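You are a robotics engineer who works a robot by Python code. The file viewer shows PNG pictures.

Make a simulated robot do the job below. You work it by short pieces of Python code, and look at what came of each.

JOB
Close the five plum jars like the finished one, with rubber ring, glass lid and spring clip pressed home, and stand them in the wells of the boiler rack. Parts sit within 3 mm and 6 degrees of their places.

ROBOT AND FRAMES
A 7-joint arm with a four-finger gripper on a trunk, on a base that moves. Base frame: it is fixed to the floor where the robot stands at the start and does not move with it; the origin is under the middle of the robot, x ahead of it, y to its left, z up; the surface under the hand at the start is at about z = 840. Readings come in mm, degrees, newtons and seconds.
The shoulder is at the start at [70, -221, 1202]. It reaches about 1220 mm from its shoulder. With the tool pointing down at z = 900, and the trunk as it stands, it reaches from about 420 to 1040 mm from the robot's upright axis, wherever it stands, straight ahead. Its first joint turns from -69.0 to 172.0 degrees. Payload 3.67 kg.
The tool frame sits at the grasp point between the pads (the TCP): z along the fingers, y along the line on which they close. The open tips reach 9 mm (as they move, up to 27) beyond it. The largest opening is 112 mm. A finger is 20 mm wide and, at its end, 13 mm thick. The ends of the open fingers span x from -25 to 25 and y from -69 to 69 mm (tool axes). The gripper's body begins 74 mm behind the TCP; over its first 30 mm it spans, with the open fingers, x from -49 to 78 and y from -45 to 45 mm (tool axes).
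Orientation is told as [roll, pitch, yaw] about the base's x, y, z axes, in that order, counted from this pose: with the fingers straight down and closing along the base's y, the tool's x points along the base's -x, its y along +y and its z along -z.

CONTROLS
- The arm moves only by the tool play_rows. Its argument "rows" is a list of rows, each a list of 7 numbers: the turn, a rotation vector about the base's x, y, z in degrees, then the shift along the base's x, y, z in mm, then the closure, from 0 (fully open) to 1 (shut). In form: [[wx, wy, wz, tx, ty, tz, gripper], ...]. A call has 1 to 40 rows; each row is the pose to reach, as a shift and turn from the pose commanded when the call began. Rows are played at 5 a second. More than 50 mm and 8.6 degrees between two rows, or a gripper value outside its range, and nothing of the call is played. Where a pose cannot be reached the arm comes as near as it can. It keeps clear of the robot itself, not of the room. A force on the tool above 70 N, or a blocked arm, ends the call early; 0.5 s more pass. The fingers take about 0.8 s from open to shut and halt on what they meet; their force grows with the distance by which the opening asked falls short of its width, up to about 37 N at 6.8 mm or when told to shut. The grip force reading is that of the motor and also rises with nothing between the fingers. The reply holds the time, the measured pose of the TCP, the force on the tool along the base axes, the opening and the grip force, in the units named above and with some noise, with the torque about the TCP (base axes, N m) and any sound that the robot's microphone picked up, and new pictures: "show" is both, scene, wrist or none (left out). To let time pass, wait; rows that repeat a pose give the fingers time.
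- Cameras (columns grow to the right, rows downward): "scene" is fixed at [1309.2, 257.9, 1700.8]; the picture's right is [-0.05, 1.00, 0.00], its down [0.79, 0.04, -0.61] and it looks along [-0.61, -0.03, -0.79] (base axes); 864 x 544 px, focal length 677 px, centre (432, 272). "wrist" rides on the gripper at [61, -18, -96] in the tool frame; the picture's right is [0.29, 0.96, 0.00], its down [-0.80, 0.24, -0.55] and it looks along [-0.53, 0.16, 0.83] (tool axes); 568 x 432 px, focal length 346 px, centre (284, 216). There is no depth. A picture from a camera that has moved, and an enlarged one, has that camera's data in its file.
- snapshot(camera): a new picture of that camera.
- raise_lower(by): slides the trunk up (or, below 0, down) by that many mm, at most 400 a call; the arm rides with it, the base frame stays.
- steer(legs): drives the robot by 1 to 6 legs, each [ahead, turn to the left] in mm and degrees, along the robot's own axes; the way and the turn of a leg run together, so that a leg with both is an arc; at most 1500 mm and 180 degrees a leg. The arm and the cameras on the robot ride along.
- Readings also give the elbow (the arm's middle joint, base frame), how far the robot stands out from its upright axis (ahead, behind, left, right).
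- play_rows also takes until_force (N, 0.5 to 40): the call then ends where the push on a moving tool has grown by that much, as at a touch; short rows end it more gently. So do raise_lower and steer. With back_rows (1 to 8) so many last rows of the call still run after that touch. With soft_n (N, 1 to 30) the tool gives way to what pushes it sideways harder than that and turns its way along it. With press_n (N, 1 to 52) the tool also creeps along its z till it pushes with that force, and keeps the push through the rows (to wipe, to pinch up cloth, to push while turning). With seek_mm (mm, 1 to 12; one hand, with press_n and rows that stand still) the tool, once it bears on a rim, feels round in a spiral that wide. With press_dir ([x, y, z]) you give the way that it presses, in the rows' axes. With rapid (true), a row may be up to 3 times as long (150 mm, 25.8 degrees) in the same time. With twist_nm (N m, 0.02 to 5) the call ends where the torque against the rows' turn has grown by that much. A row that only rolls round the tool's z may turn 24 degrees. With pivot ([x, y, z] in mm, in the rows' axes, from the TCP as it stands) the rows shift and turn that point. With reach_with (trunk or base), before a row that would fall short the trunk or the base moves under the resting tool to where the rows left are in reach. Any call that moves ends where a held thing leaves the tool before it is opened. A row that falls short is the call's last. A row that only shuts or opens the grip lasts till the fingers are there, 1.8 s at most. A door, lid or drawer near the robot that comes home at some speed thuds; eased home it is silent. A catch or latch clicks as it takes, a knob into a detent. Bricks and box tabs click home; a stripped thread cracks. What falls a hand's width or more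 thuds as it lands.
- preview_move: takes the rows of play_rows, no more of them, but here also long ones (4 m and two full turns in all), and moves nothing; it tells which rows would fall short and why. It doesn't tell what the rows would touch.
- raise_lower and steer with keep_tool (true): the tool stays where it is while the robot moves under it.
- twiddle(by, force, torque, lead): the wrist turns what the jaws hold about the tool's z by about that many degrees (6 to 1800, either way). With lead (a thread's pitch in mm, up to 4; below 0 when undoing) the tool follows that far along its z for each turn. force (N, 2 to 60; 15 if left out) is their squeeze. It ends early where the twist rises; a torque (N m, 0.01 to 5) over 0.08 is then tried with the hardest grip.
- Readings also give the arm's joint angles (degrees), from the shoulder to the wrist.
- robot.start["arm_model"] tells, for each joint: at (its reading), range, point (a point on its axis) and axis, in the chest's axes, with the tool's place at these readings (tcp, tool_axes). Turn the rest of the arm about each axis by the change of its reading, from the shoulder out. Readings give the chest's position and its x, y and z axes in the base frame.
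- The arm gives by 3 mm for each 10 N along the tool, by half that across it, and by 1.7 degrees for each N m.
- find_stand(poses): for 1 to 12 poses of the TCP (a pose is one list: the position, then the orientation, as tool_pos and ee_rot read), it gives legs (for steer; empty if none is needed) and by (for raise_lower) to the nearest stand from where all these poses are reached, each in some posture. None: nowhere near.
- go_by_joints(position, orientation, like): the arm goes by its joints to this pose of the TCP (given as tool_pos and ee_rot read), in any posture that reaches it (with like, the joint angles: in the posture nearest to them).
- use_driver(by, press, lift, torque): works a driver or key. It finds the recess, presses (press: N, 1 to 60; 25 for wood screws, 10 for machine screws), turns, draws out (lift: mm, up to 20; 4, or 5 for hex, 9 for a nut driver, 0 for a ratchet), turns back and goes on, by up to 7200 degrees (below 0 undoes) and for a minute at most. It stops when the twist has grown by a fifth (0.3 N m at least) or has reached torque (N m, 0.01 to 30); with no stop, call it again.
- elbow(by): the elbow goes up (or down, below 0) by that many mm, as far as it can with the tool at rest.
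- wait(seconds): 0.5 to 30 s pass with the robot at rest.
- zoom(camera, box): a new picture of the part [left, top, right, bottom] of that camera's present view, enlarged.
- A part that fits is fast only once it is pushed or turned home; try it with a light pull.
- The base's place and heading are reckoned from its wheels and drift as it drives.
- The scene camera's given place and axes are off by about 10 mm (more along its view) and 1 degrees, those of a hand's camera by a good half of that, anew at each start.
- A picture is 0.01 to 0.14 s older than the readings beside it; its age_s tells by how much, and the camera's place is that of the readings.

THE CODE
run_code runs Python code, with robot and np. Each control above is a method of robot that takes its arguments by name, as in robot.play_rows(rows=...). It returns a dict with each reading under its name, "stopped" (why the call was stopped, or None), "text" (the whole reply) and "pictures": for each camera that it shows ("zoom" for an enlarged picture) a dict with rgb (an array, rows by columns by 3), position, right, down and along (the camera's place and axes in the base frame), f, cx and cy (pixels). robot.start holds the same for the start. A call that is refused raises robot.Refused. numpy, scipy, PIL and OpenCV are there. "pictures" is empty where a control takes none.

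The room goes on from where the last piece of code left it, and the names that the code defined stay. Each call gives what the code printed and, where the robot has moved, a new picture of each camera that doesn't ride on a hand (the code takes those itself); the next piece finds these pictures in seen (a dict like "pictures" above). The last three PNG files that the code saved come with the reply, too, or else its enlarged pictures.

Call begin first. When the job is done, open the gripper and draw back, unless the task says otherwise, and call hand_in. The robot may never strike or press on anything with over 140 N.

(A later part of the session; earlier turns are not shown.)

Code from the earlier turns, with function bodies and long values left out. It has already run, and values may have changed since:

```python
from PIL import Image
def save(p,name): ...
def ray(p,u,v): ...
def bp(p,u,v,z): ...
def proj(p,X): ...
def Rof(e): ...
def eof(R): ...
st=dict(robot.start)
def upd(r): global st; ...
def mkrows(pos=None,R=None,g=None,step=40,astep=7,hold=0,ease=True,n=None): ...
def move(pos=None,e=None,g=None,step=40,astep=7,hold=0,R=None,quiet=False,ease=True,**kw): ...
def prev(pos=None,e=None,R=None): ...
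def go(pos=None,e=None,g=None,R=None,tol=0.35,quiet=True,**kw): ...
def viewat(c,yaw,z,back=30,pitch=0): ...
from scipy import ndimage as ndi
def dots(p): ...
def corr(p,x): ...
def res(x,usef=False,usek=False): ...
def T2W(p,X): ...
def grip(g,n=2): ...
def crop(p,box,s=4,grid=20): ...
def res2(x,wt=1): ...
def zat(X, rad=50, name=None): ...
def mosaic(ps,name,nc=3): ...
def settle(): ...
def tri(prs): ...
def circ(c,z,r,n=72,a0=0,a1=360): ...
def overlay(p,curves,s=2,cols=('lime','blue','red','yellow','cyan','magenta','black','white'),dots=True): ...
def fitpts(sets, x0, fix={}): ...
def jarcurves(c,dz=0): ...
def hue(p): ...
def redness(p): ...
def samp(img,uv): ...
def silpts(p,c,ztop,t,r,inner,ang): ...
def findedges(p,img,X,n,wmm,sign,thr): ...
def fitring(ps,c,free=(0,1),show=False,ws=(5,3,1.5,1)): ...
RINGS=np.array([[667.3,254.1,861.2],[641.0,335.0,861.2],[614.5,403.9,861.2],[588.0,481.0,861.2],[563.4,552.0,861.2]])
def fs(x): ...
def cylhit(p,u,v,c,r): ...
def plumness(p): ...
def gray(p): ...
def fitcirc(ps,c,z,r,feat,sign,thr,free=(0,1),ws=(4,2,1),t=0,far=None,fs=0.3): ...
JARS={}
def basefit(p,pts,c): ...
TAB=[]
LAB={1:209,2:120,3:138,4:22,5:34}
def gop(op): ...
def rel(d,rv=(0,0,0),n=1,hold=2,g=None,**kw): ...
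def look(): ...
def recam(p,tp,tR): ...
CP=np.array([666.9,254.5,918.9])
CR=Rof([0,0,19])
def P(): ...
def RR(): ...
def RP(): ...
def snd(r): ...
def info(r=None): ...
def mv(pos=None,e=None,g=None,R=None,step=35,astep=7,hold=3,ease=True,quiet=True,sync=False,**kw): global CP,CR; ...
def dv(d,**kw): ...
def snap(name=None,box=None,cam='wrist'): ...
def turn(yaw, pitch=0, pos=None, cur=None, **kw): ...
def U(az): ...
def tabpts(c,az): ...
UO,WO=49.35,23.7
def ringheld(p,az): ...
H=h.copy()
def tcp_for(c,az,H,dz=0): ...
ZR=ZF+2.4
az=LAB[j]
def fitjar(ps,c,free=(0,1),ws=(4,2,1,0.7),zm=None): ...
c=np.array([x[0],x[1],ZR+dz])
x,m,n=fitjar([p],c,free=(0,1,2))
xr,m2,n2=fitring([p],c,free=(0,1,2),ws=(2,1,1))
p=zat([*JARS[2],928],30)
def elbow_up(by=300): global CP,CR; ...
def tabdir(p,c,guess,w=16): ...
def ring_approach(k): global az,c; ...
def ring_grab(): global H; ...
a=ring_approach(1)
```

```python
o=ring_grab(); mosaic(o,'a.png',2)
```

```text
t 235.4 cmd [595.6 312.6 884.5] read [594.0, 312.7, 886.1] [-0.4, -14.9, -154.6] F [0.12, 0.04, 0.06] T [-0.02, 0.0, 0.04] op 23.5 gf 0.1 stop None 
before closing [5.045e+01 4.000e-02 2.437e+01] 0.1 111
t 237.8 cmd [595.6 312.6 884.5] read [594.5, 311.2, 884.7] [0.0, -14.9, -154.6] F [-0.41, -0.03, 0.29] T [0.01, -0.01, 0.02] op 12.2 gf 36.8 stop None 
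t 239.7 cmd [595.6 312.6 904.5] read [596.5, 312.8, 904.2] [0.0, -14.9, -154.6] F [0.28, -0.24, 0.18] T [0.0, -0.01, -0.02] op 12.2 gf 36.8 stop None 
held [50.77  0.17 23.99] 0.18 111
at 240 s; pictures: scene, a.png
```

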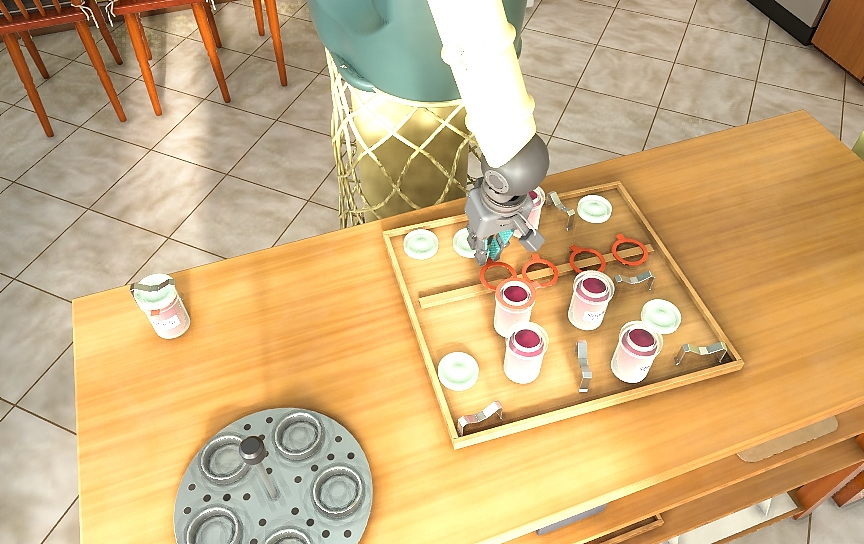

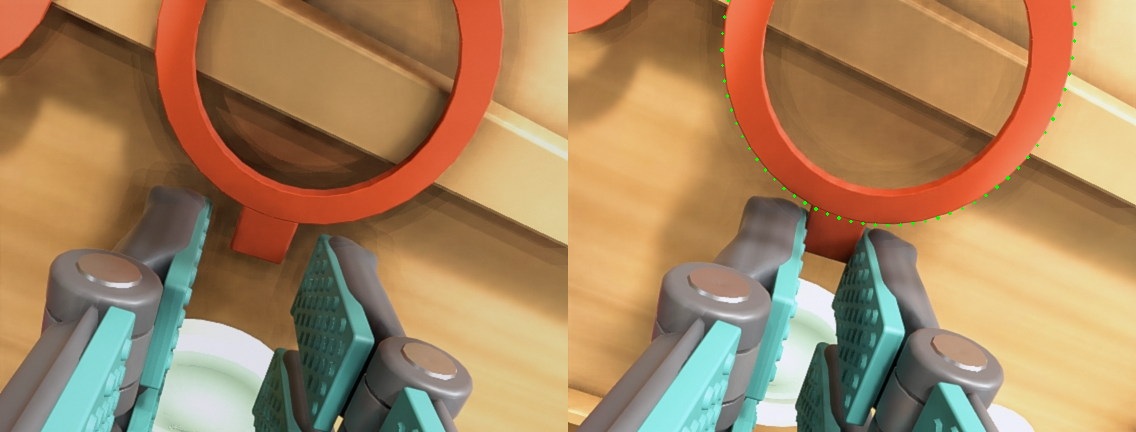

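```python
def ring_place(j):
    global az,c,H
    mv([CP[0],CP[1],1005],hold=0)
    az=LAB[j]; c=np.array([*JARS[j],ZR])
    turn(az,-15,tcp_for(c,az,H,50)-U(az)*14,sync=True)
    mv(tcp_for(c,az,H,28)-U(az)*14,[0,-15,az],sync=True); settle()
    p=zat([*JARS[j],924.5],42)
    x,m,n=fitjar([p],c,free=(0,1,2)); xr,h,m2,n2=ringheld(p,az); print('jar',x[:3].round(2),m,n,'held',h.round(2),round(m2,2),n2)
    o=[overlay(p,[circ(x,x[2]+3.9,18),circ(x,x[2]+3.2,29.3),circ(xr,xr[2],29.35)],1)]
    if m>0.15 or abs(x[2]-924.5)>3.5 or np.abs(h-H).max()>1.5: print('CHECK'); return o,False
    H=(H+h)/2; JARS[j]=x[:2].copy()
    c=np.array([x[0],x[1],ZR+(x[2]-924.5)])
    mv(tcp_for(c,az,H,12),hold=3)
    p=zat([*c[:2],926]+U(az)*10,42); x2,m,n=fitjar([p],c,zm=x[2]); print('jar again',x2[:3].round(2),m,n)
    c[:2]=(2*c[:2]+x2[:2])/3
    mv(tcp_for(c,az,H,8),hold=2)
    r=mv(tcp_for(c,az,H,-2.5),step=1,ease=False,hold=0,until_force=1.5); settle(); info()
    gap=CP[2]-H[2]-c[2]; print('ring top over its seat',gap)
    p=zat([*c[:2],926]+U(az)*10,42); x,m,n=fitjar([p],c,zm=x[2]); xr,h,m2,n2=ringheld(p,az); print(x[:3].round(2),xr.round(2),h.round(2))
    o.append(overlay(p,[circ(x,x[2]+8.2,20.5),circ(xr,xr[2],22.2)],1))
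    return o,gap<1.8 and np.abs(h-H).max()<2
def ring_release():
    dv([0,0,0],g=gop(22),hold=3)
    dv(U(az)*4+[0,0,4],hold=0)
    dv([0,0,40],hold=0)
    mv(np.array([*c[:2],1005])+U(az)*12)
    p=zat([*c[:2],928],45); x,m,n=fitjar([p],c,free=(0,1,2)); xr,m2,n2=fitring([p],[x[0],x[1],x[2]+5.6],ws=(2,1,1)); print('jar',x[:3].round(2),m,'ring off centre',(xr[:2]-x[:2]).round(2),round(m2,2),n2)
    return p
o,ok=ring_place(3)
if ok: o.append(ring_release())
mosaic(o,'a.png',3)
```

```text
jar [786.92 367.17 926.3 ] 0.05 85 held [5.078e+01 5.000e-02 2.413e+01] 0.22 104
jar again [785.9 368.2 926.3] 0.04 57
t 250.4 cmd [748.9 401.6 954.7] read [749.3, 398.7, 954.7] [0.0, -15.1, 137.9] F [-0.3, -0.5, 0.7] T [-0.03, -0.04, -0.02] op 12.2 gf 36.3 stop stopped in row 11: the force on the tool changed by as much as was asked; the commanded pose now lies on the row's line, as far along as the tool got 
t 250.9 cmd [748.9 401.6 954.7] read [749.3, 398.7, 954.7] [0.0, -15.1, 137.9] F [-0.25, 0.28, 0.93] T [-0.03, -0.08, 0.05] op 12.2 gf 37.1 stop None 
ring top over its seat -1.2609972975958499
[786.33 368.39 926.3 ] [786.85 367.42 930.16] [51.03 -0.   24.54]
t 252.1 cmd [748.9 401.6 954.7] read [749.6, 398.6, 954.4] [0.0, -15.1, 137.9] F [-0.31, -0.15, 0.4] T [0.03, -0.02, 0.0] op 22.1 gf 0.1 stop None 
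jar [785.94 368.83 926.02] 0.05 ring off centre [ 1.02 -1.38] 0.33 116
at 255 s; pictures: scene, a.png
```

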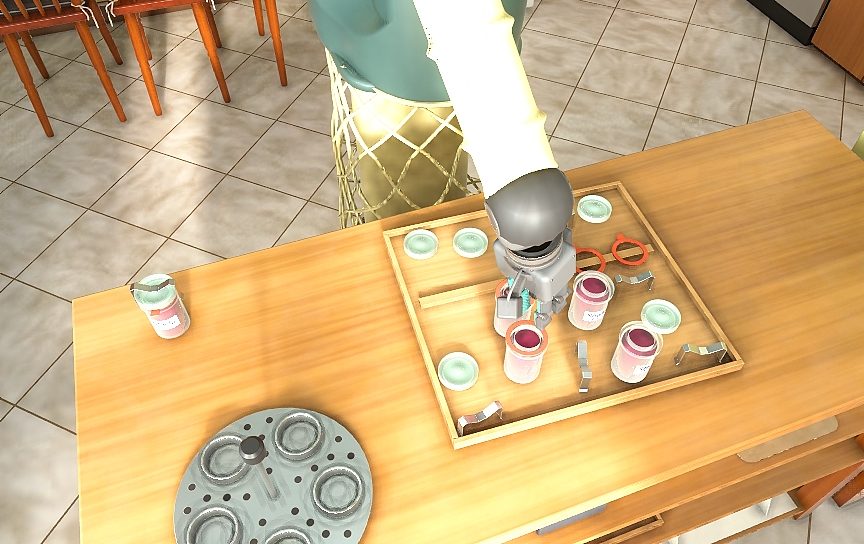

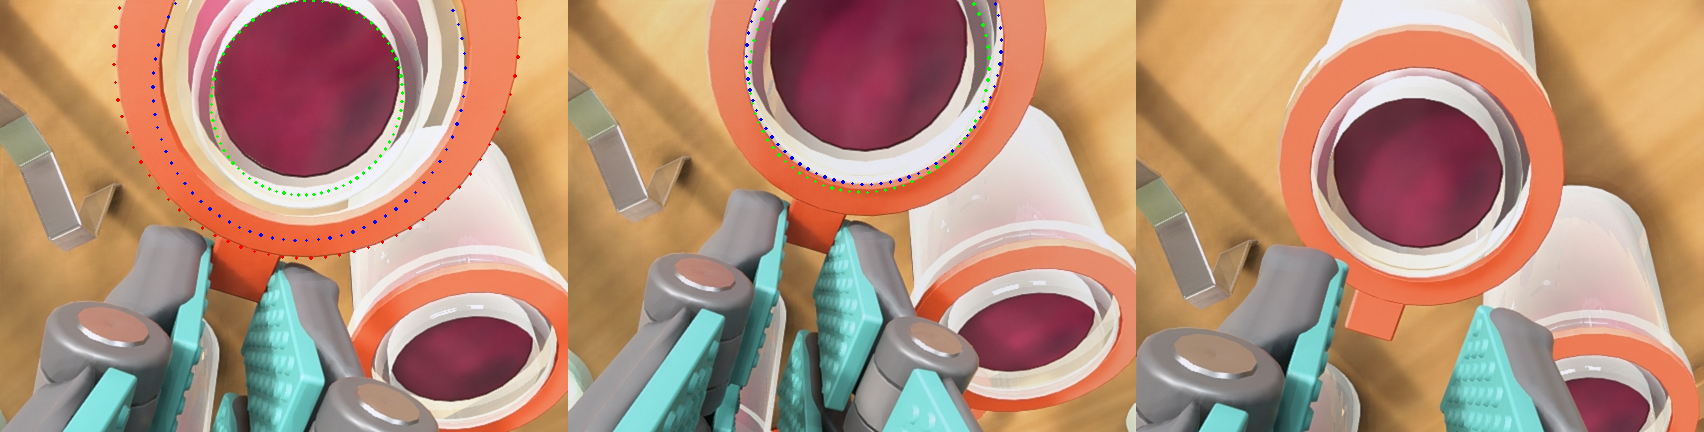

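```python
ZR=924.5+4.4
def ring_approach(k,back=0):
    global az,c
    az=TAB[k]; c=RINGS[k].copy(); c[2]=860.8
    if CP[2]<1000: mv([CP[0],CP[1],1010],hold=0)
    turn(az,-15,c+U(az)*(UO-back)+[0,0,150],g=gop(24),sync=True)
    pj=snap()
    mv(c+U(az)*(UO-back)+[0,0,WO+30],[0,-15,az],sync=True,step=20)
    p=zat(c+U(az)*20,42); x,m,n=fitring([p],c); a2,o=tabdir(p,x,az); print(x[:3].round(2),round(m,2),n,a2,o)
    if abs(a2-az)<4: az=a2
    c=x[:3]
    mv(c+U(az)*(UO-back)+[0,0,WO+16],[0,-15,az])
    p=zat(c+U(az)*20,42); x,m,n=fitring([p],c,free=(0,1,2)); a2,o=tabdir(p,x,az); print(x[:3].round(2),round(m,2),n,a2,o)
    c=x[:3]
    return overlay(p,[circ(x,x[2],29.35),tabpts(x,az)],1)
# look at ring 3 and the near jar from one pose first
turn(190,0,[590,395,1030],sync=True); mv(None,g=0); 
p=snap(None,[120,0,440,243])
xj,m,n=fitjar([p],JARS[1],free=(0,1,2)); xr,m2,n2=fitring([p],RINGS[2],free=(0,1,2)); print(xj.round(2),m,xr.round(2),m2)
d=xj[:3]-xr[:3]; print('along',d@U(190.3),'side',d@U(280.3))
Image.fromarray(overlay(p,[circ(xj,xj[2]+3.2,29.3),circ(xj,849.5,26.3),circ(xr,xr[2],29.35)],2)).save('a.png')
```

```text
[500.46 378.34 920.29  18.     7.8 ] 0.1 [613.63 404.   859.66  29.35  22.2    2.4 ] 0.18750553413121737
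along 115.93464134559848 side 5.01149430021212
at 259 s; pictures: scene, a.png
```

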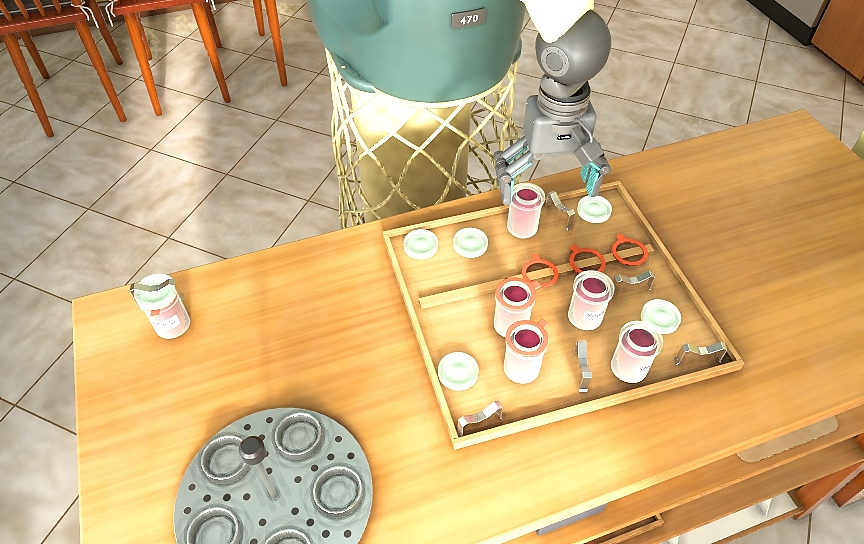

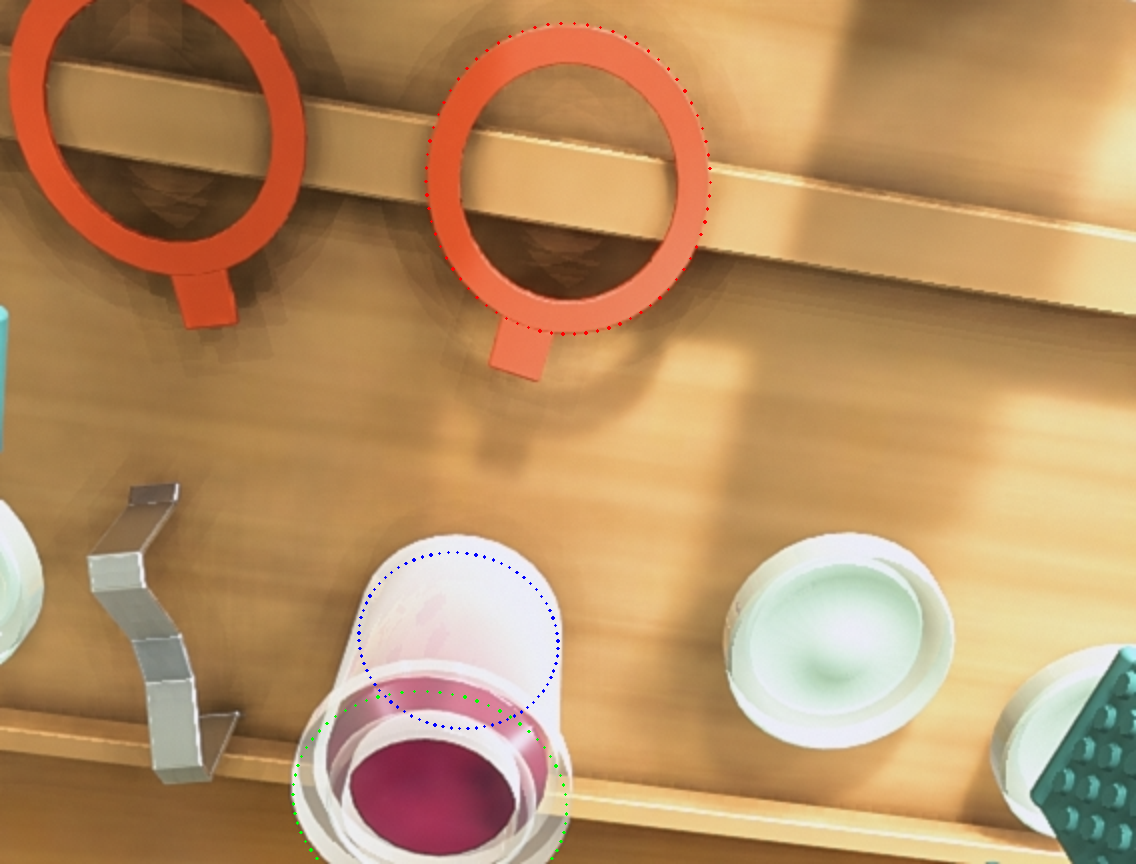

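```python
zf=xr[2]-11.3
x,f=fitpts([(p,np.array([(372,585),(400,552),(430,538),(460,535),(500,543),(535,566),(558,605)])/2)],[505,380,zf,26.3],fix={2:zf,3:26.3}); print(x.round(1),f.round(1))
d=x[:3]-xr[:3]; print('along',d@U(190.3),'side',d@U(280.3))
xr3,_,_=fitring([p],RINGS[3]-[1,0,1.5]); a3=tabdir(p,xr3,213.5); print(xr3.round(1),a3)
for q,z in (((133,487),zf),((178,485),zf),((90,556),zf+34),((143,552),zf+34)):
    X=bp(p,q[0]/2,q[1]/2,z); d=X-xr3[:3]; print(X.round(1),round(d@U(a3[0]),1),round(d@U(a3[0]+90),1))
```

```text
[504.8 379.2 848.4  26.3] [-0.6 -0.   0.3  0.   0.2  0.  -0.6]
along 111.48282987246773 side 4.957277716337754
[586.1 482.7 859.7  29.4  22.2   2.4] (213.84999999999883, [[213.8, 12.9], [213.9, 12.9], [213.8, 13.0], [213.6, 13.0]])
[502.7 467.3 848.4] 77.8 -33.7
[508.3 457.6 848.4] 78.5 -22.5
[500.1 465.9 882.4] 80.8 -34.0
[506.5 455.6 882.4] 81.1 -21.9
at 259 s; pictures: none, as the robot has not moved
```

```python
JARS[1]=np.array([506,380.])
a=ring_approach(2,back=9)
o=ring_grab(); mosaic([a]+o,'a.png',3)
```

```text
[616.25 401.99 860.8 ] 0.11 112 189.1625004250407 [[189.2, 12.1], [189.1, 12.2], [189.1, 12.3], [189.2, 12.3]]
[616.86 402.59 860.89] 0.12 122 189.6125004250395 [[189.6, 12.2], [189.7, 12.3], [189.6, 12.3], [189.6, 12.4]]
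t 266.6 cmd [567.7 394.7 884.1] read [568.2, 395.4, 883.3] [0.2, -15.3, -171.2] F [0.11, -0.08, 0.24] T [0.0, 0.02, -0.02] op 24.0 gf 0.1 stop None 
before closing [48.19 -1.75 22.56] 0.1 117
NOT closing
at 267 s; pictures: scene, a.png
```

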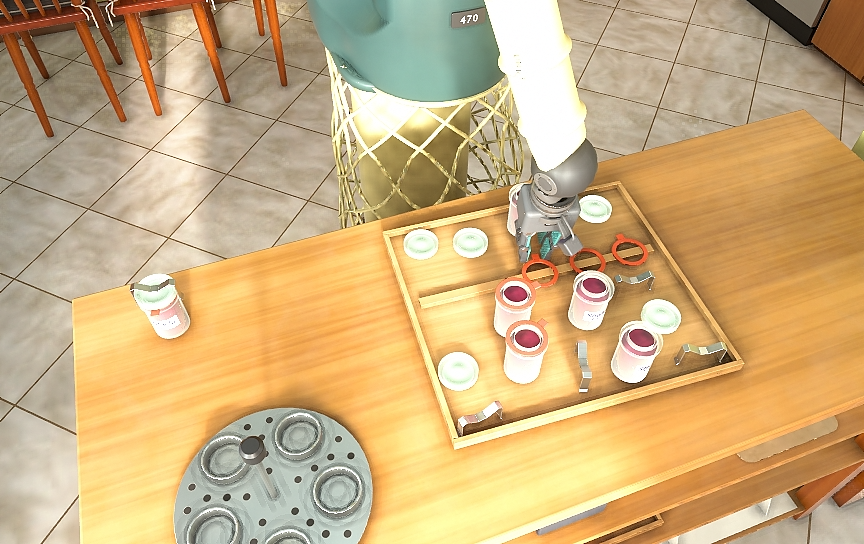

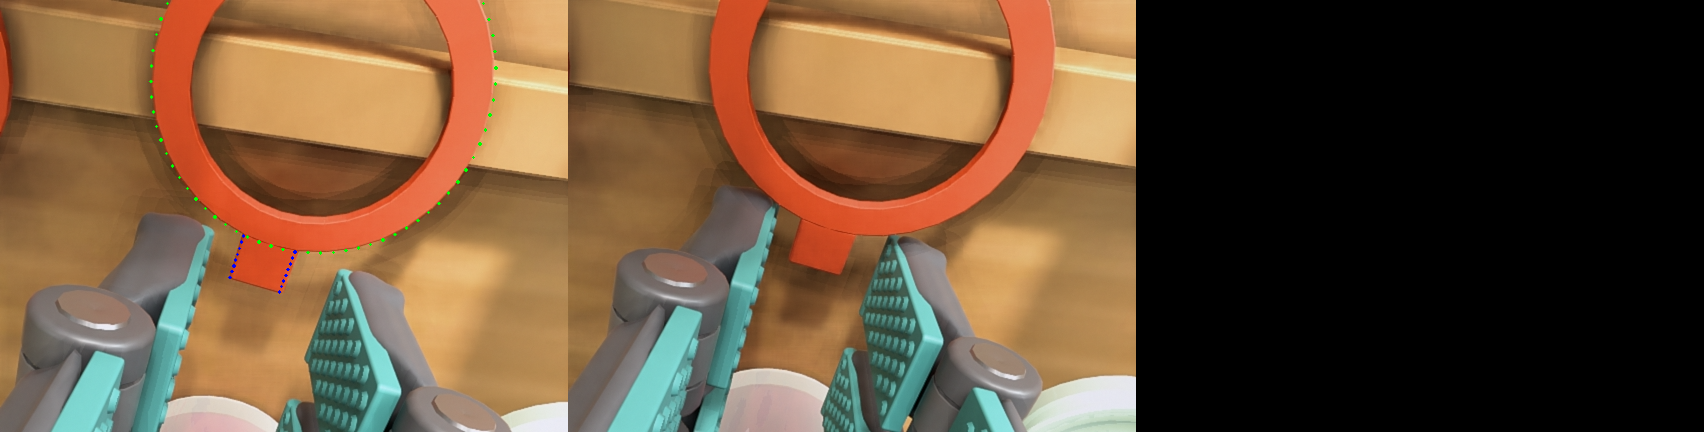

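```python
def ring_grab(first=True):
    global H
    if first:
        mv(c+U(az)*(UO+0.4)+[0,0,WO+12],[0,-15,az],hold=3)
        p=zat(c+U(az)*20,42); x,m,n=fitring([p],c); c[:2]=x[:2]
        mv(c+U(az)*(UO+0.6)+[0,0,WO+11],hold=1)
        r=mv(c+U(az)*(UO+0.6)+[0,0,WO-0.5],step=3,until_force=2.5,quiet=False)
        if r['stopped']: return [snap()]
    for it in range(4):
        p=zat(c+U(az)*20,42); x,h,m,n=ringheld(p,az); print('before closing',h.round(2),round(m,2),n)
        if abs(h[1])<0.7 and 49.2<h[0]<51 and abs(h[2]-23.3)<1.3: break
        if np.abs(h-[50,0,23.3]).max()>3.5 or it==3: print('NOT closing'); return [p]
        dv(U(az)*(50-h[0])+U(az+90)*h[1]+[0,0,23.3-h[2]],hold=4)
    dv([0,0,0],g=gop(14),hold=1)
    dv([0,0,0],g=gop(5),hold=4,quiet=False)
    dv([0,0,10],step=5,hold=0); dv(-U(az)*8+[0,0,10],step=5,quiet=False)
    p2=zat(CP-U(az)*30-[0,0,23],42); x,H,m,n=ringheld(p2,az); print('held',H.round(2),round(m,2),n)
    return [p,overlay(p2,[circ(x,x[2],29.35)],1)]
o=ring_grab(False); mosaic(o,'a.png',2)
```

```text
before closing [48.17 -1.75 22.58] 0.11 116
before closing [50.46  0.4  23.2 ] 0.09 111
t 269.9 cmd [565.7 396.1 884.8] read [564.5, 395.1, 886.0] [0.2, -15.3, -171.2] F [0.1, -0.05, 0.1] T [-0.01, 0.01, 0.0] op 12.0 gf 25.6 stop None 
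t 272.5 cmd [573.6 397.4 904.8] read [573.7, 397.6, 904.8] [0.2, -15.3, -171.2] F [0.11, 0.18, 0.12] T [0.0, -0.03, 0.01] op 12.0 gf 25.1 stop None 
held [49.88  0.18 23.54] 0.19 112
at 273 s; pictures: scene, a.png
```

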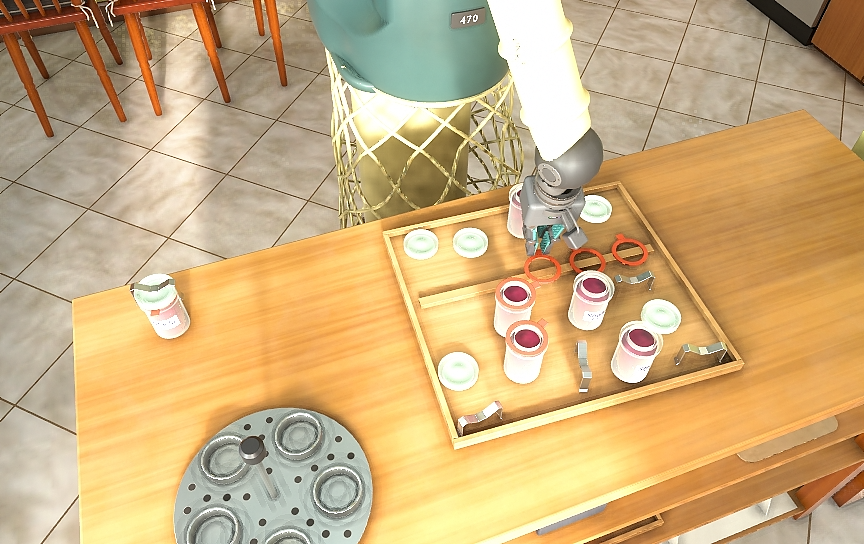

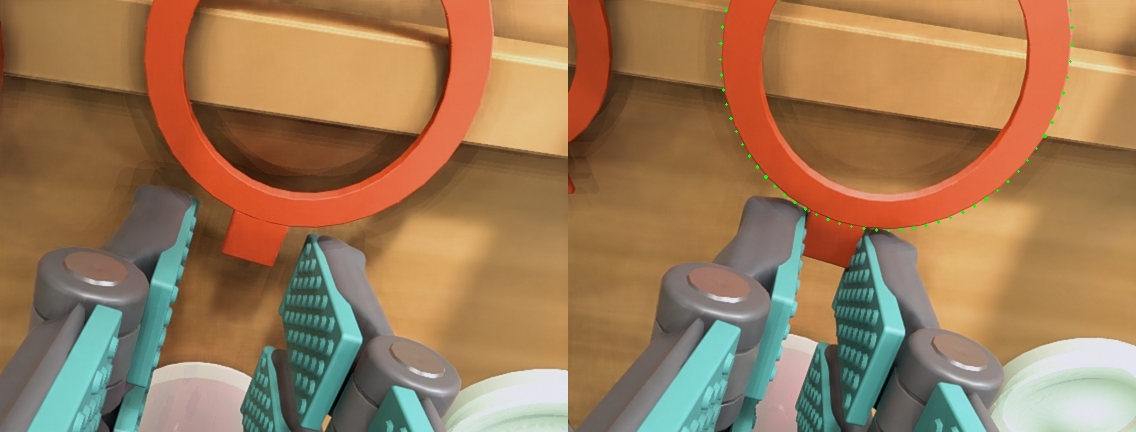

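```python
def ring_place(j):
    global az,c,H
    mv([CP[0],CP[1],1005],hold=0)
    az=LAB[j]; c=np.array([*JARS[j],ZR])
    turn(az,-15,tcp_for(c,az,H,50)-U(az)*14,sync=True)
    mv(tcp_for(c,az,H,28)-U(az)*16,[0,-15,az],sync=True); settle()
    p=zat([*JARS[j],924.5],42)
    x,m,n=fitjar([p],c,free=(0,1,2)); xr,h,m2,n2=ringheld(p,az); print('jar',x[:3].round(2),m,n,'held',h.round(2),round(m2,2),n2)
    o=[overlay(p,[circ(x,x[2]+3.9,18),circ(x,x[2]+3.2,29.3),circ(xr,xr[2],29.35)],1)]
    if m>0.15 or abs(x[2]-924.5)>3.5 or np.abs(h-H).max()>1.5: print('CHECK'); return o,False
    H=(H+h)/2; JARS[j]=x[:2].copy(); zm=0.5*(x[2]+925.3)
    c=np.array([x[0],x[1],zm+4.4])
    mv(tcp_for(c,az,H,13),hold=4)
    for it in range(3):
        p=zat([*c[:2],926]+U(az)*10,42); x2,m,n=fitjar([p],c,zm=zm); e=np.linalg.norm(x2[:2]-c[:2]); print('jar again',x2[:3].round(2),m,n,round(e,2))
        c[:2]=x2[:2]
        mv(tcp_for(c,az,H,11-it),hold=4)
        if e<0.6: break
    r=mv(tcp_for(c,az,H,-2),step=1,ease=False,hold=0,until_force=1.5); settle(); info()
    gap=CP[2]-H[2]-c[2]; print('ring top over its seat',gap)
    p=zat([*c[:2],926]+U(az)*10,42); x,m,n=fitjar([p],c,zm=CP[2]-H[2]-4.4); xr,h,m2,n2=ringheld(p,az); print(x[:3].round(2),xr.round(2),h.round(2))
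    o.append(overlay(p,[circ(x,x[2]+8.2,20.5),circ(xr,xr[2],22.2)],1))
    return o,gap<2.5 and np.abs(h-H).max()<2
def ring_release():
    dv([0,0,0],g=gop(21),hold=3)
    dv(U(az)*3+[0,0,5],hold=0)
    dv([0,0,40],hold=0)
    mv(np.array([*c[:2],1005])+U(az)*12)
    p=zat([*c[:2],928],45); x,m,n=fitjar([p],c,free=(0,1,2)); xr,m2,n2=fitring([p],[x[0],x[1],x[2]+4.4],ws=(2,1,1)); print('jar',x[:3].round(2),m,'ring off centre',(xr[:2]-x[:2]).round(2),round(m2,2),n2)
    return p
o,ok=ring_place(1)
if ok: o.append(ring_release())
mosaic(o,'a.png',3); print(st['joint angles'])
```

```text
t 276.0 cmd [ 474.5  362.8 1002.4] read [473.7, 359.8, 1002.8] [0.3, -15.1, -151.2] F [-0.36, 0.0, 0.3] T [0.01, 0.02, 0.02] op 12.0 gf 37.2 stop None 
jar [506.84 378.48 926.05] 0.05 90 held [50.39  0.42 23.33] 0.17 107
jar again [505.8  377.92 925.67] 0.06 60 1.18
jar again [505.49 377.32 925.67] 0.1 61 0.67
jar again [505.91 376.83 925.67] 0.1 58 0.65
t 283.5 cmd [461.9 352.8 957.9] read [462.5, 354.1, 957.9] [-0.3, -15.0, -151.2] F [0.0, 0.2, 0.3] T [0.02, -0.02, -0.02] op 12.0 gf 36.8 stop stopped in row 5: the force on the tool changed by as much as was asked; the commanded pose now lies on the row's line, as far along as the tool got 
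t 284.0 cmd [461.9 352.8 957.9] read [462.5, 354.1, 957.9] [-0.3, -15.0, -151.2] F [0.18, -0.33, 0.26] T [0.0, -0.03, 0.0] op 12.0 gf 36.4 stop None 
ring top over its seat 4.3878685004552835
[507.61 378.76 930.06] [505.55 376.57 933.94] [49.69  0.35 23.96]
[145.7, -4.9, 30.7, 133.0, -14.9, -29.6, -143.5]
at 284 s; pictures: scene, a.png
```

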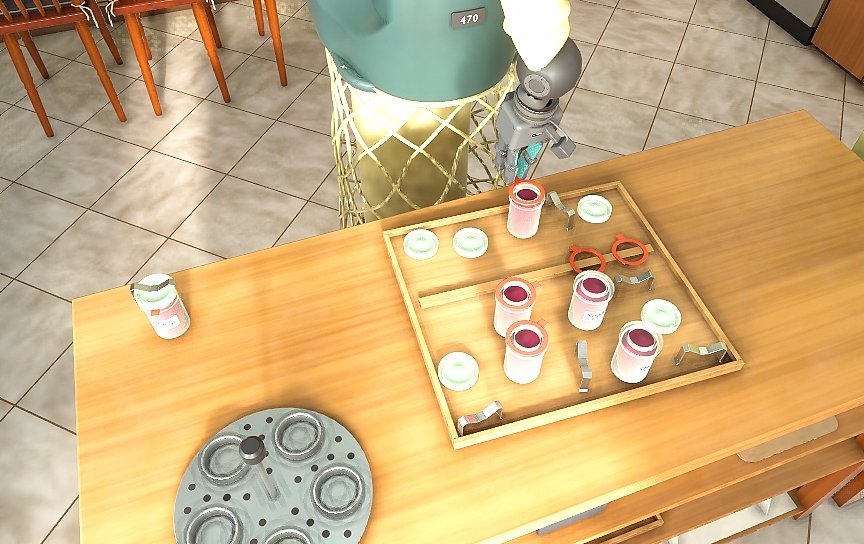

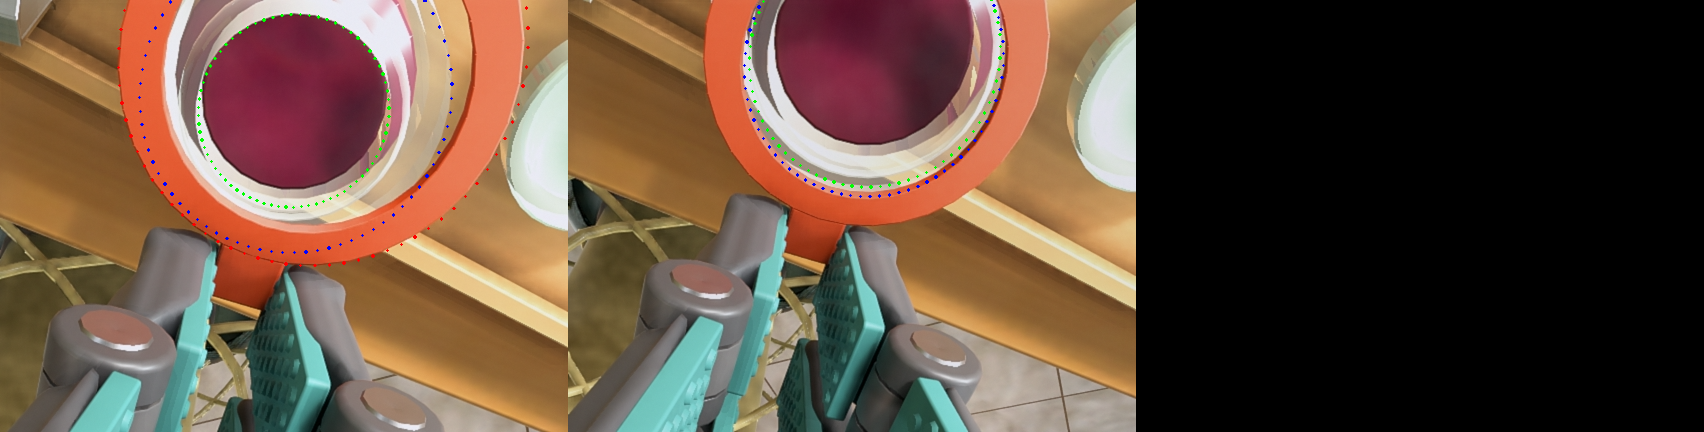

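```python
p=zat([*c[:2],926]+U(az)*10,42)
for zm in (924,925.7): print(fitjar([p],c,zm=zm)[0].round(2))
print(fitjar([p],c,free=(0,1,2))[0].round(2)); xr,h,m2,n2=ringheld(p,az); print(xr.round(2),h.round(2))
x=fitjar([p],c,zm=925)[0]
Image.fromarray(overlay(p,[circ(x,x[2]+8.2,20.5),circ(xr,xr[2]-2.4,22.2),circ(x,x[2]+3.2,21.3)],2)).save('a.png')
snap('b.png',[490,165,570,225],'scene');
```

```text
[505.62 376.23 924.    18.     7.8 ]
[506.15 376.97 925.7   18.     7.8 ]
[506.61 377.55 927.11  18.     7.8 ]
[505.57 376.58 933.95] [49.71  0.36 23.95]
at 284 s; pictures: a.png, b.png
```

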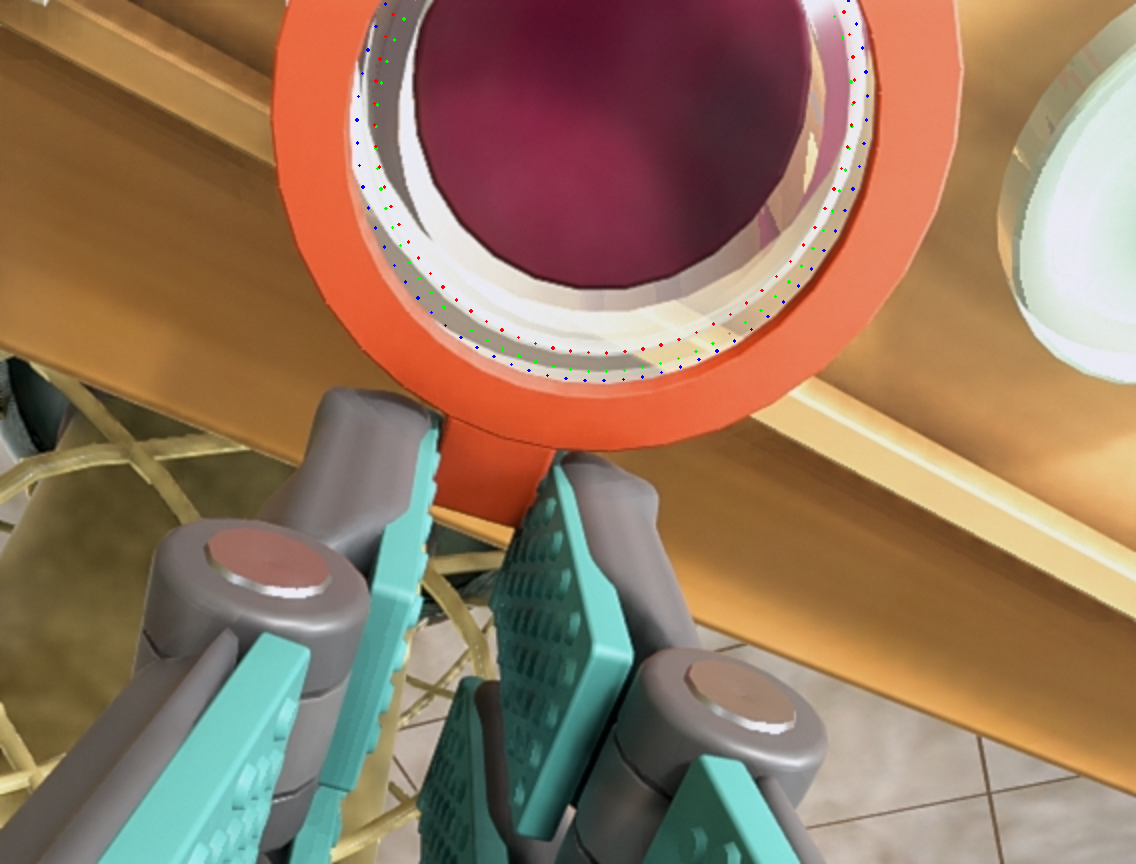

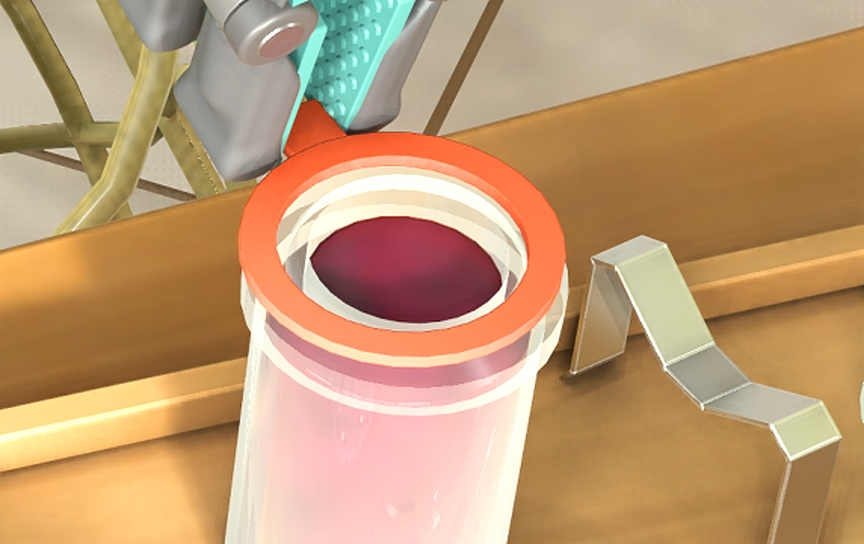

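```python
dv(-U(az)*0.8+[0,0,0.5],hold=3); c[:2]-=U(az)[:2]*0.8
r=mv(tcp_for(c,az,H,-2.5),step=1,ease=False,hold=0,until_force=2.2); settle(); info()
gap=CP[2]-H[2]-c[2]; print('ring top over its seat',gap)
p=zat([*c[:2],926]+U(az)*10,42); xr,h,m2,n2=ringheld(p,az); print(xr.round(2),h.round(2))
o=[p]
if gap<1.5: o.append(ring_release())
mosaic(o,'a.png',2); snap('b.png',[490,165,570,225],'scene');
```

```text
t 286.2 cmd [462.6 353.2 958.4] read [462.3, 355.2, 958.4] [-0.3, -15.0, -151.2] F [1.1, 0.6, 0.2] T [0.02, -0.06, 0.03] op 12.0 gf 36.9 stop stopped in row 4: the force on the tool changed by as much as was asked; the commanded pose now lies on the row's line, as far along as the tool got 
t 286.7 cmd [462.6 353.2 958.4] read [462.0, 355.3, 958.4] [-0.3, -14.9, -151.3] F [0.18, 0.65, 0.09] T [0.01, -0.03, -0.01] op 12.0 gf 36.5 stop None 
ring top over its seat 4.8878685004552835
[506.33 377.05 934.65] [49.8   0.31 23.75]
at 287 s; pictures: scene, a.png, b.png
```

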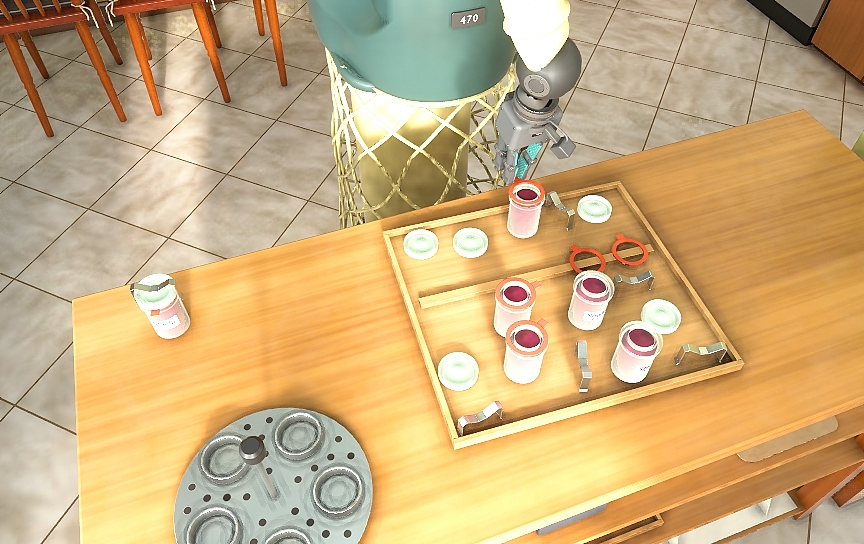

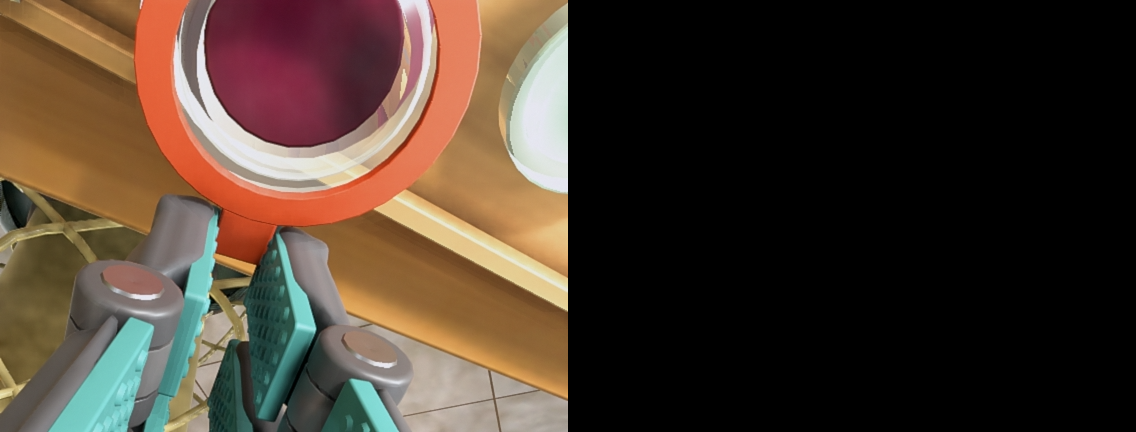

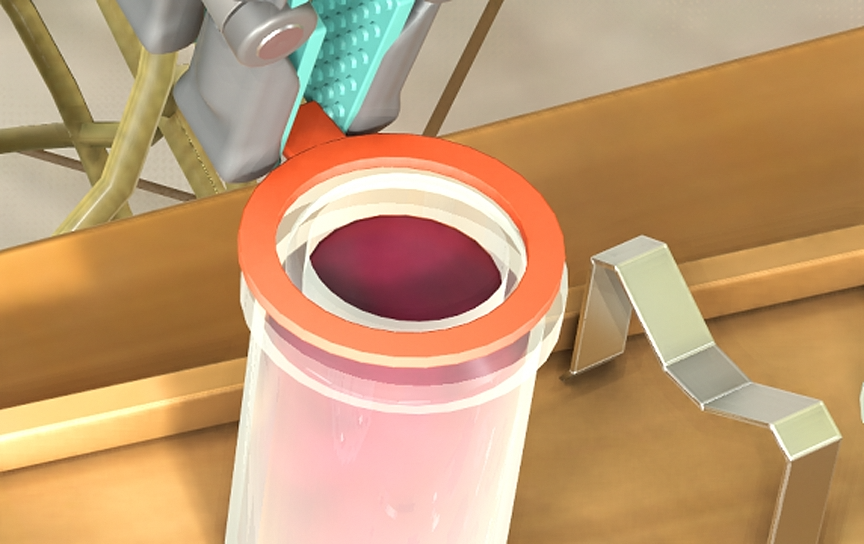

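```python
dv([0,0,2],hold=1); dv(-U(az)*1.3,hold=3); c[:2]-=U(az)[:2]*1.3
p0=zat([*c[:2],926]+U(az)*10,42)
r=mv(tcp_for(c,az,H,-2.5),step=1,ease=False,hold=0,until_force=2.2); settle(); info()
gap=CP[2]-H[2]-c[2]; print('ring top over its seat',gap)
p=zat([*c[:2],926]+U(az)*10,42); xr,h,m2,n2=ringheld(p,az); print(xr.round(2),h.round(2),fitjar([p],c,zm=925)[0].round(2))
mosaic([p0,p],'a.png',2); snap('b.png',[490,165,570,225],'scene');
```

```text
t 290.0 cmd [463.8 353.8 954.4] read [464.6, 355.0, 954.4] [-0.3, -15.0, -151.2] F [-0.8, 0.6, 0.8] T [0.0, 0.01, 0.04] op 12.0 gf 36.6 stop stopped in row 7: the force on the tool changed by as much as was asked; the commanded pose now lies on the row's line, as far along as the tool got 
t 290.5 cmd [463.8 353.8 954.4] read [464.6, 355.0, 954.4] [-0.3, -15.0, -151.2] F [-0.02, 0.45, 0.33] T [0.02, 0.02, -0.01] op 12.0 gf 36.6 stop None 
ring top over its seat 0.8878685004552835
[508.26 378.47 931.75] [5.088e+01 1.000e-02 2.265e+01] [506.16 377.5  925.    18.     7.8 ]
at 291 s; pictures: scene, a.png, b.png
```

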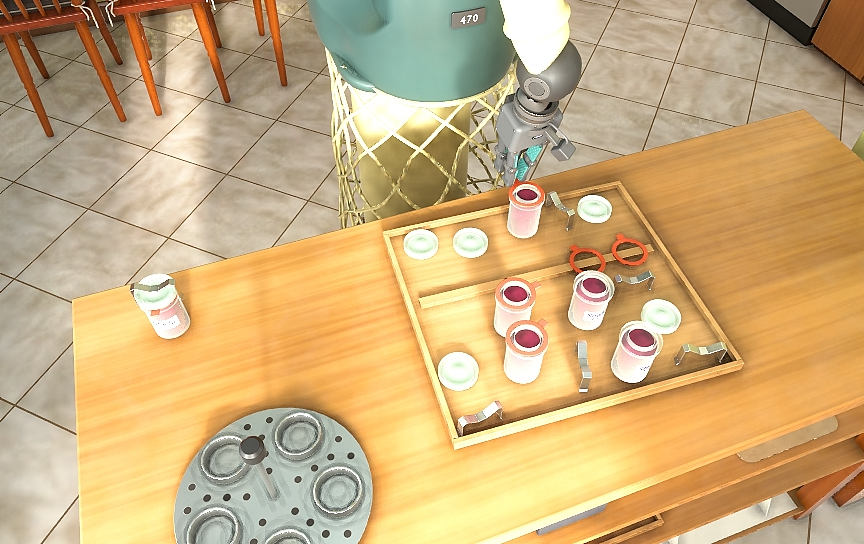

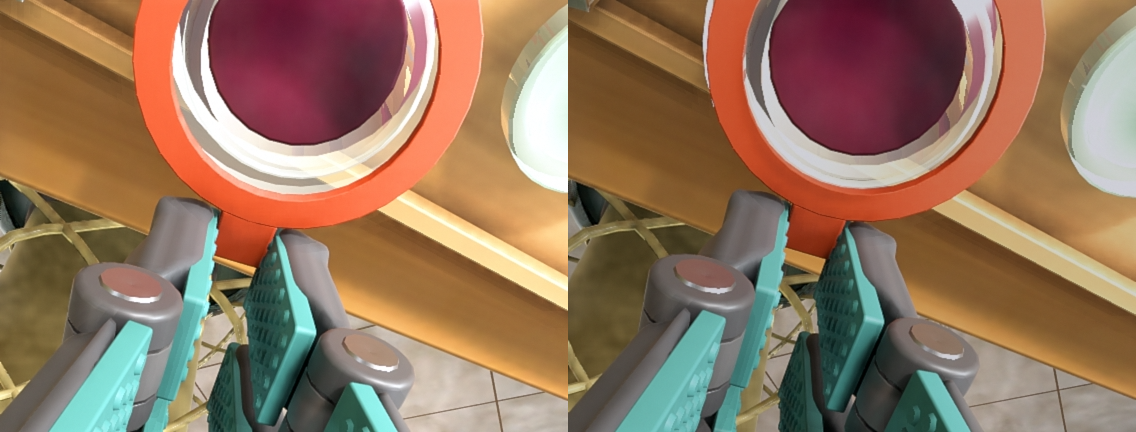

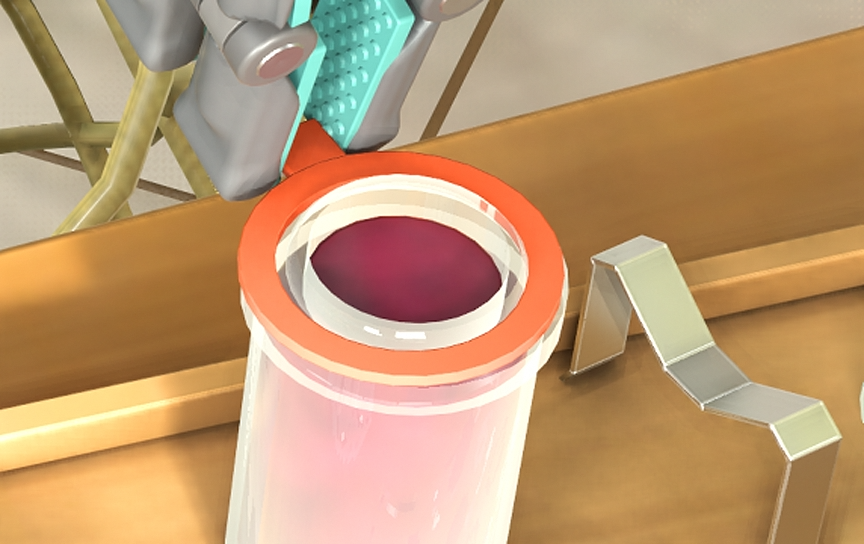

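```python
p1=ring_release(); JARS[1]=c[:2].copy()
def ring_approach(k,back=0,op=24):
    global az,c
    az=TAB[k]; c=RINGS[k].copy(); c[2]=860.8
    if CP[2]<1000: mv([CP[0],CP[1],1010],hold=0)
    turn(az,-15,c+U(az)*(UO-back)+[0,0,150],g=gop(op),sync=True)
    mv(c+U(az)*(UO-back)+[0,0,WO+30],[0,-15,az],sync=True,step=20)
    p=zat(c+U(az)*20,42); x,m,n=fitring([p],c); a2,o=tabdir(p,x,az); print(x[:3].round(2),round(m,2),n,a2,o)
    if abs(a2-az)<4: az=a2
    c=x[:3]
    mv(c+U(az)*(UO-back)+[0,0,WO+16],[0,-15,az])
    p=zat(c+U(az)*20,42); x,m,n=fitring([p],c,free=(0,1,2)); a2,o=tabdir(p,x,az); print(x[:3].round(2),round(m,2),n,a2,o)
    c=x[:3]
    return overlay(p,[circ(x,x[2],29.35),tabpts(x,az)],1)
a=ring_approach(3,back=9,op=19)
mosaic([p1,a,snap()],'a.png',3); snap('b.png',[520,170,640,280],'scene'); print(st['joint angles'])
```

```text
jar [505.93 378.35 924.53] 0.05 ring off centre [ 1.17 -0.31] 0.21 147
[586.61 480.43 860.8 ] 0.15 117 212.9497526402728 [[213.0, 12.4], [212.9, 12.4], [212.9, 12.4], [213.1, 12.1]]
[587.42 479.55 861.6 ] 0.16 126 212.6997526402717 [[212.7, 12.3], [212.7, 12.3], [212.7, 12.3], [212.7, 12.2]]
[133.2, -9.0, 29.9, 113.3, -19.1, -37.2, -145.8]
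at 300 s; pictures: scene, a.png, b.png
```

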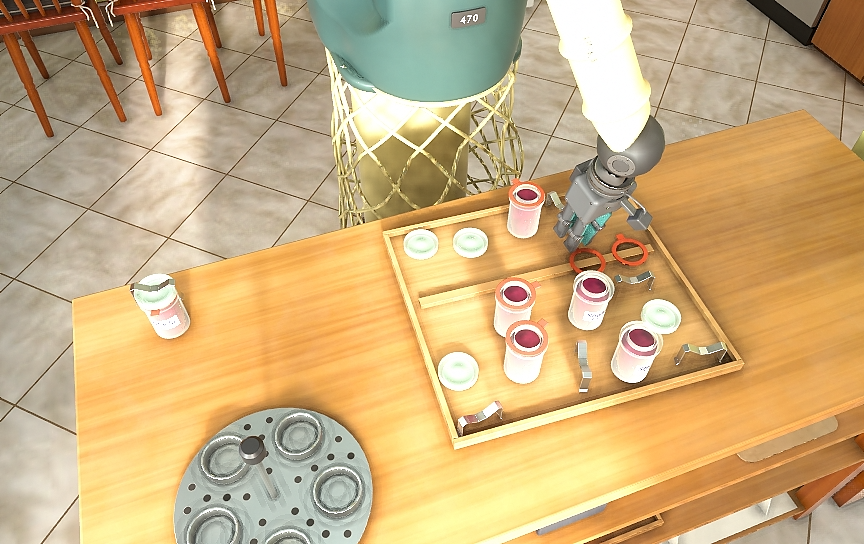

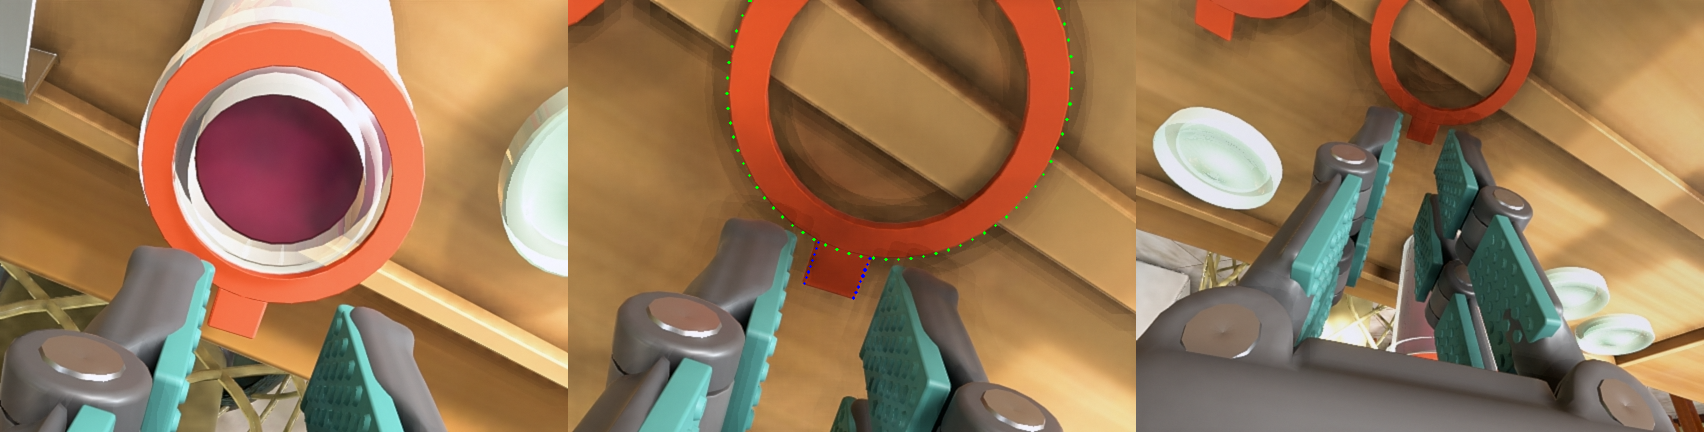

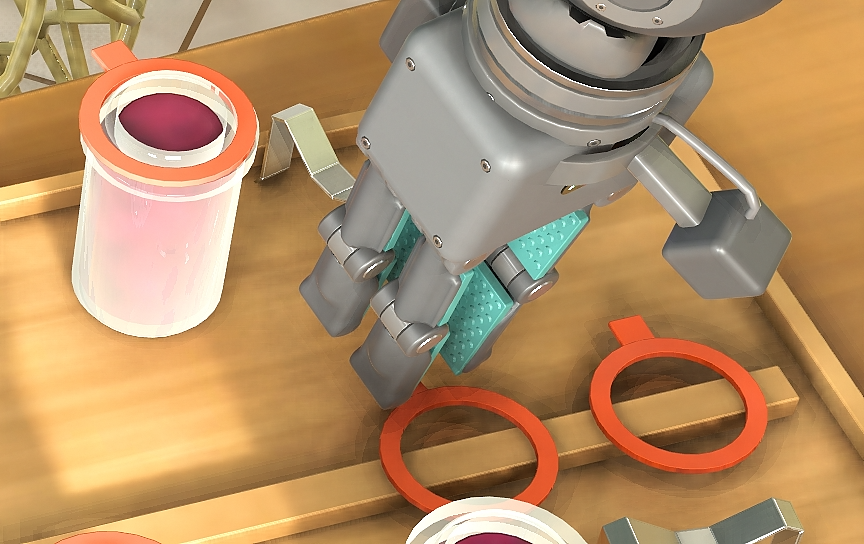

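```python
mv(c+U(az)*46.8+[0,0,WO+10],[0,-15,az],hold=3)
p=zat(c+U(az)*20,42); x,m,n=fitring([p],c); c[:2]=x[:2]; print(x[:3])
mv(c+U(az)*46.8+[0,0,WO+10],hold=1)
r=mv(c+U(az)*49.2+[0,0,WO-0.5],step=2,until_force=2.5,quiet=False)
o=ring_grab(False) if not r['stopped'] else [snap()]
mosaic(o,'a.png',2); snap('b.png',[520,170,640,280],'scene');
```

```text
[586.96000021 480.01719392 861.59775542]
t 303.3 cmd [545.7 453.3 884.8] read [544.6, 453.1, 886.0] [0.0, -14.6, -146.7] F [0.1, -0.03, 0.27] T [-0.02, 0.02, -0.01] op 18.3 gf 0.1 stop None 
before closing [49.47  0.08 24.28] 0.12 113
t 305.5 cmd [545.7 453.3 884.8] read [545.0, 453.1, 885.7] [0.0, -14.7, -146.7] F [0.03, -0.23, 0.21] T [0.02, 0.02, -0.01] op 12.1 gf 22.8 stop None 
t 308.1 cmd [552.4 457.6 904.8] read [553.7, 457.1, 906.4] [0.0, -14.7, -146.7] F [0.33, 0.07, -0.15] T [0.04, 0.02, 0.02] op 12.1 gf 22.5 stop None 
held [49.22 -0.1  24.19] 0.16 114
at 308 s; pictures: scene, a.png, b.png
```

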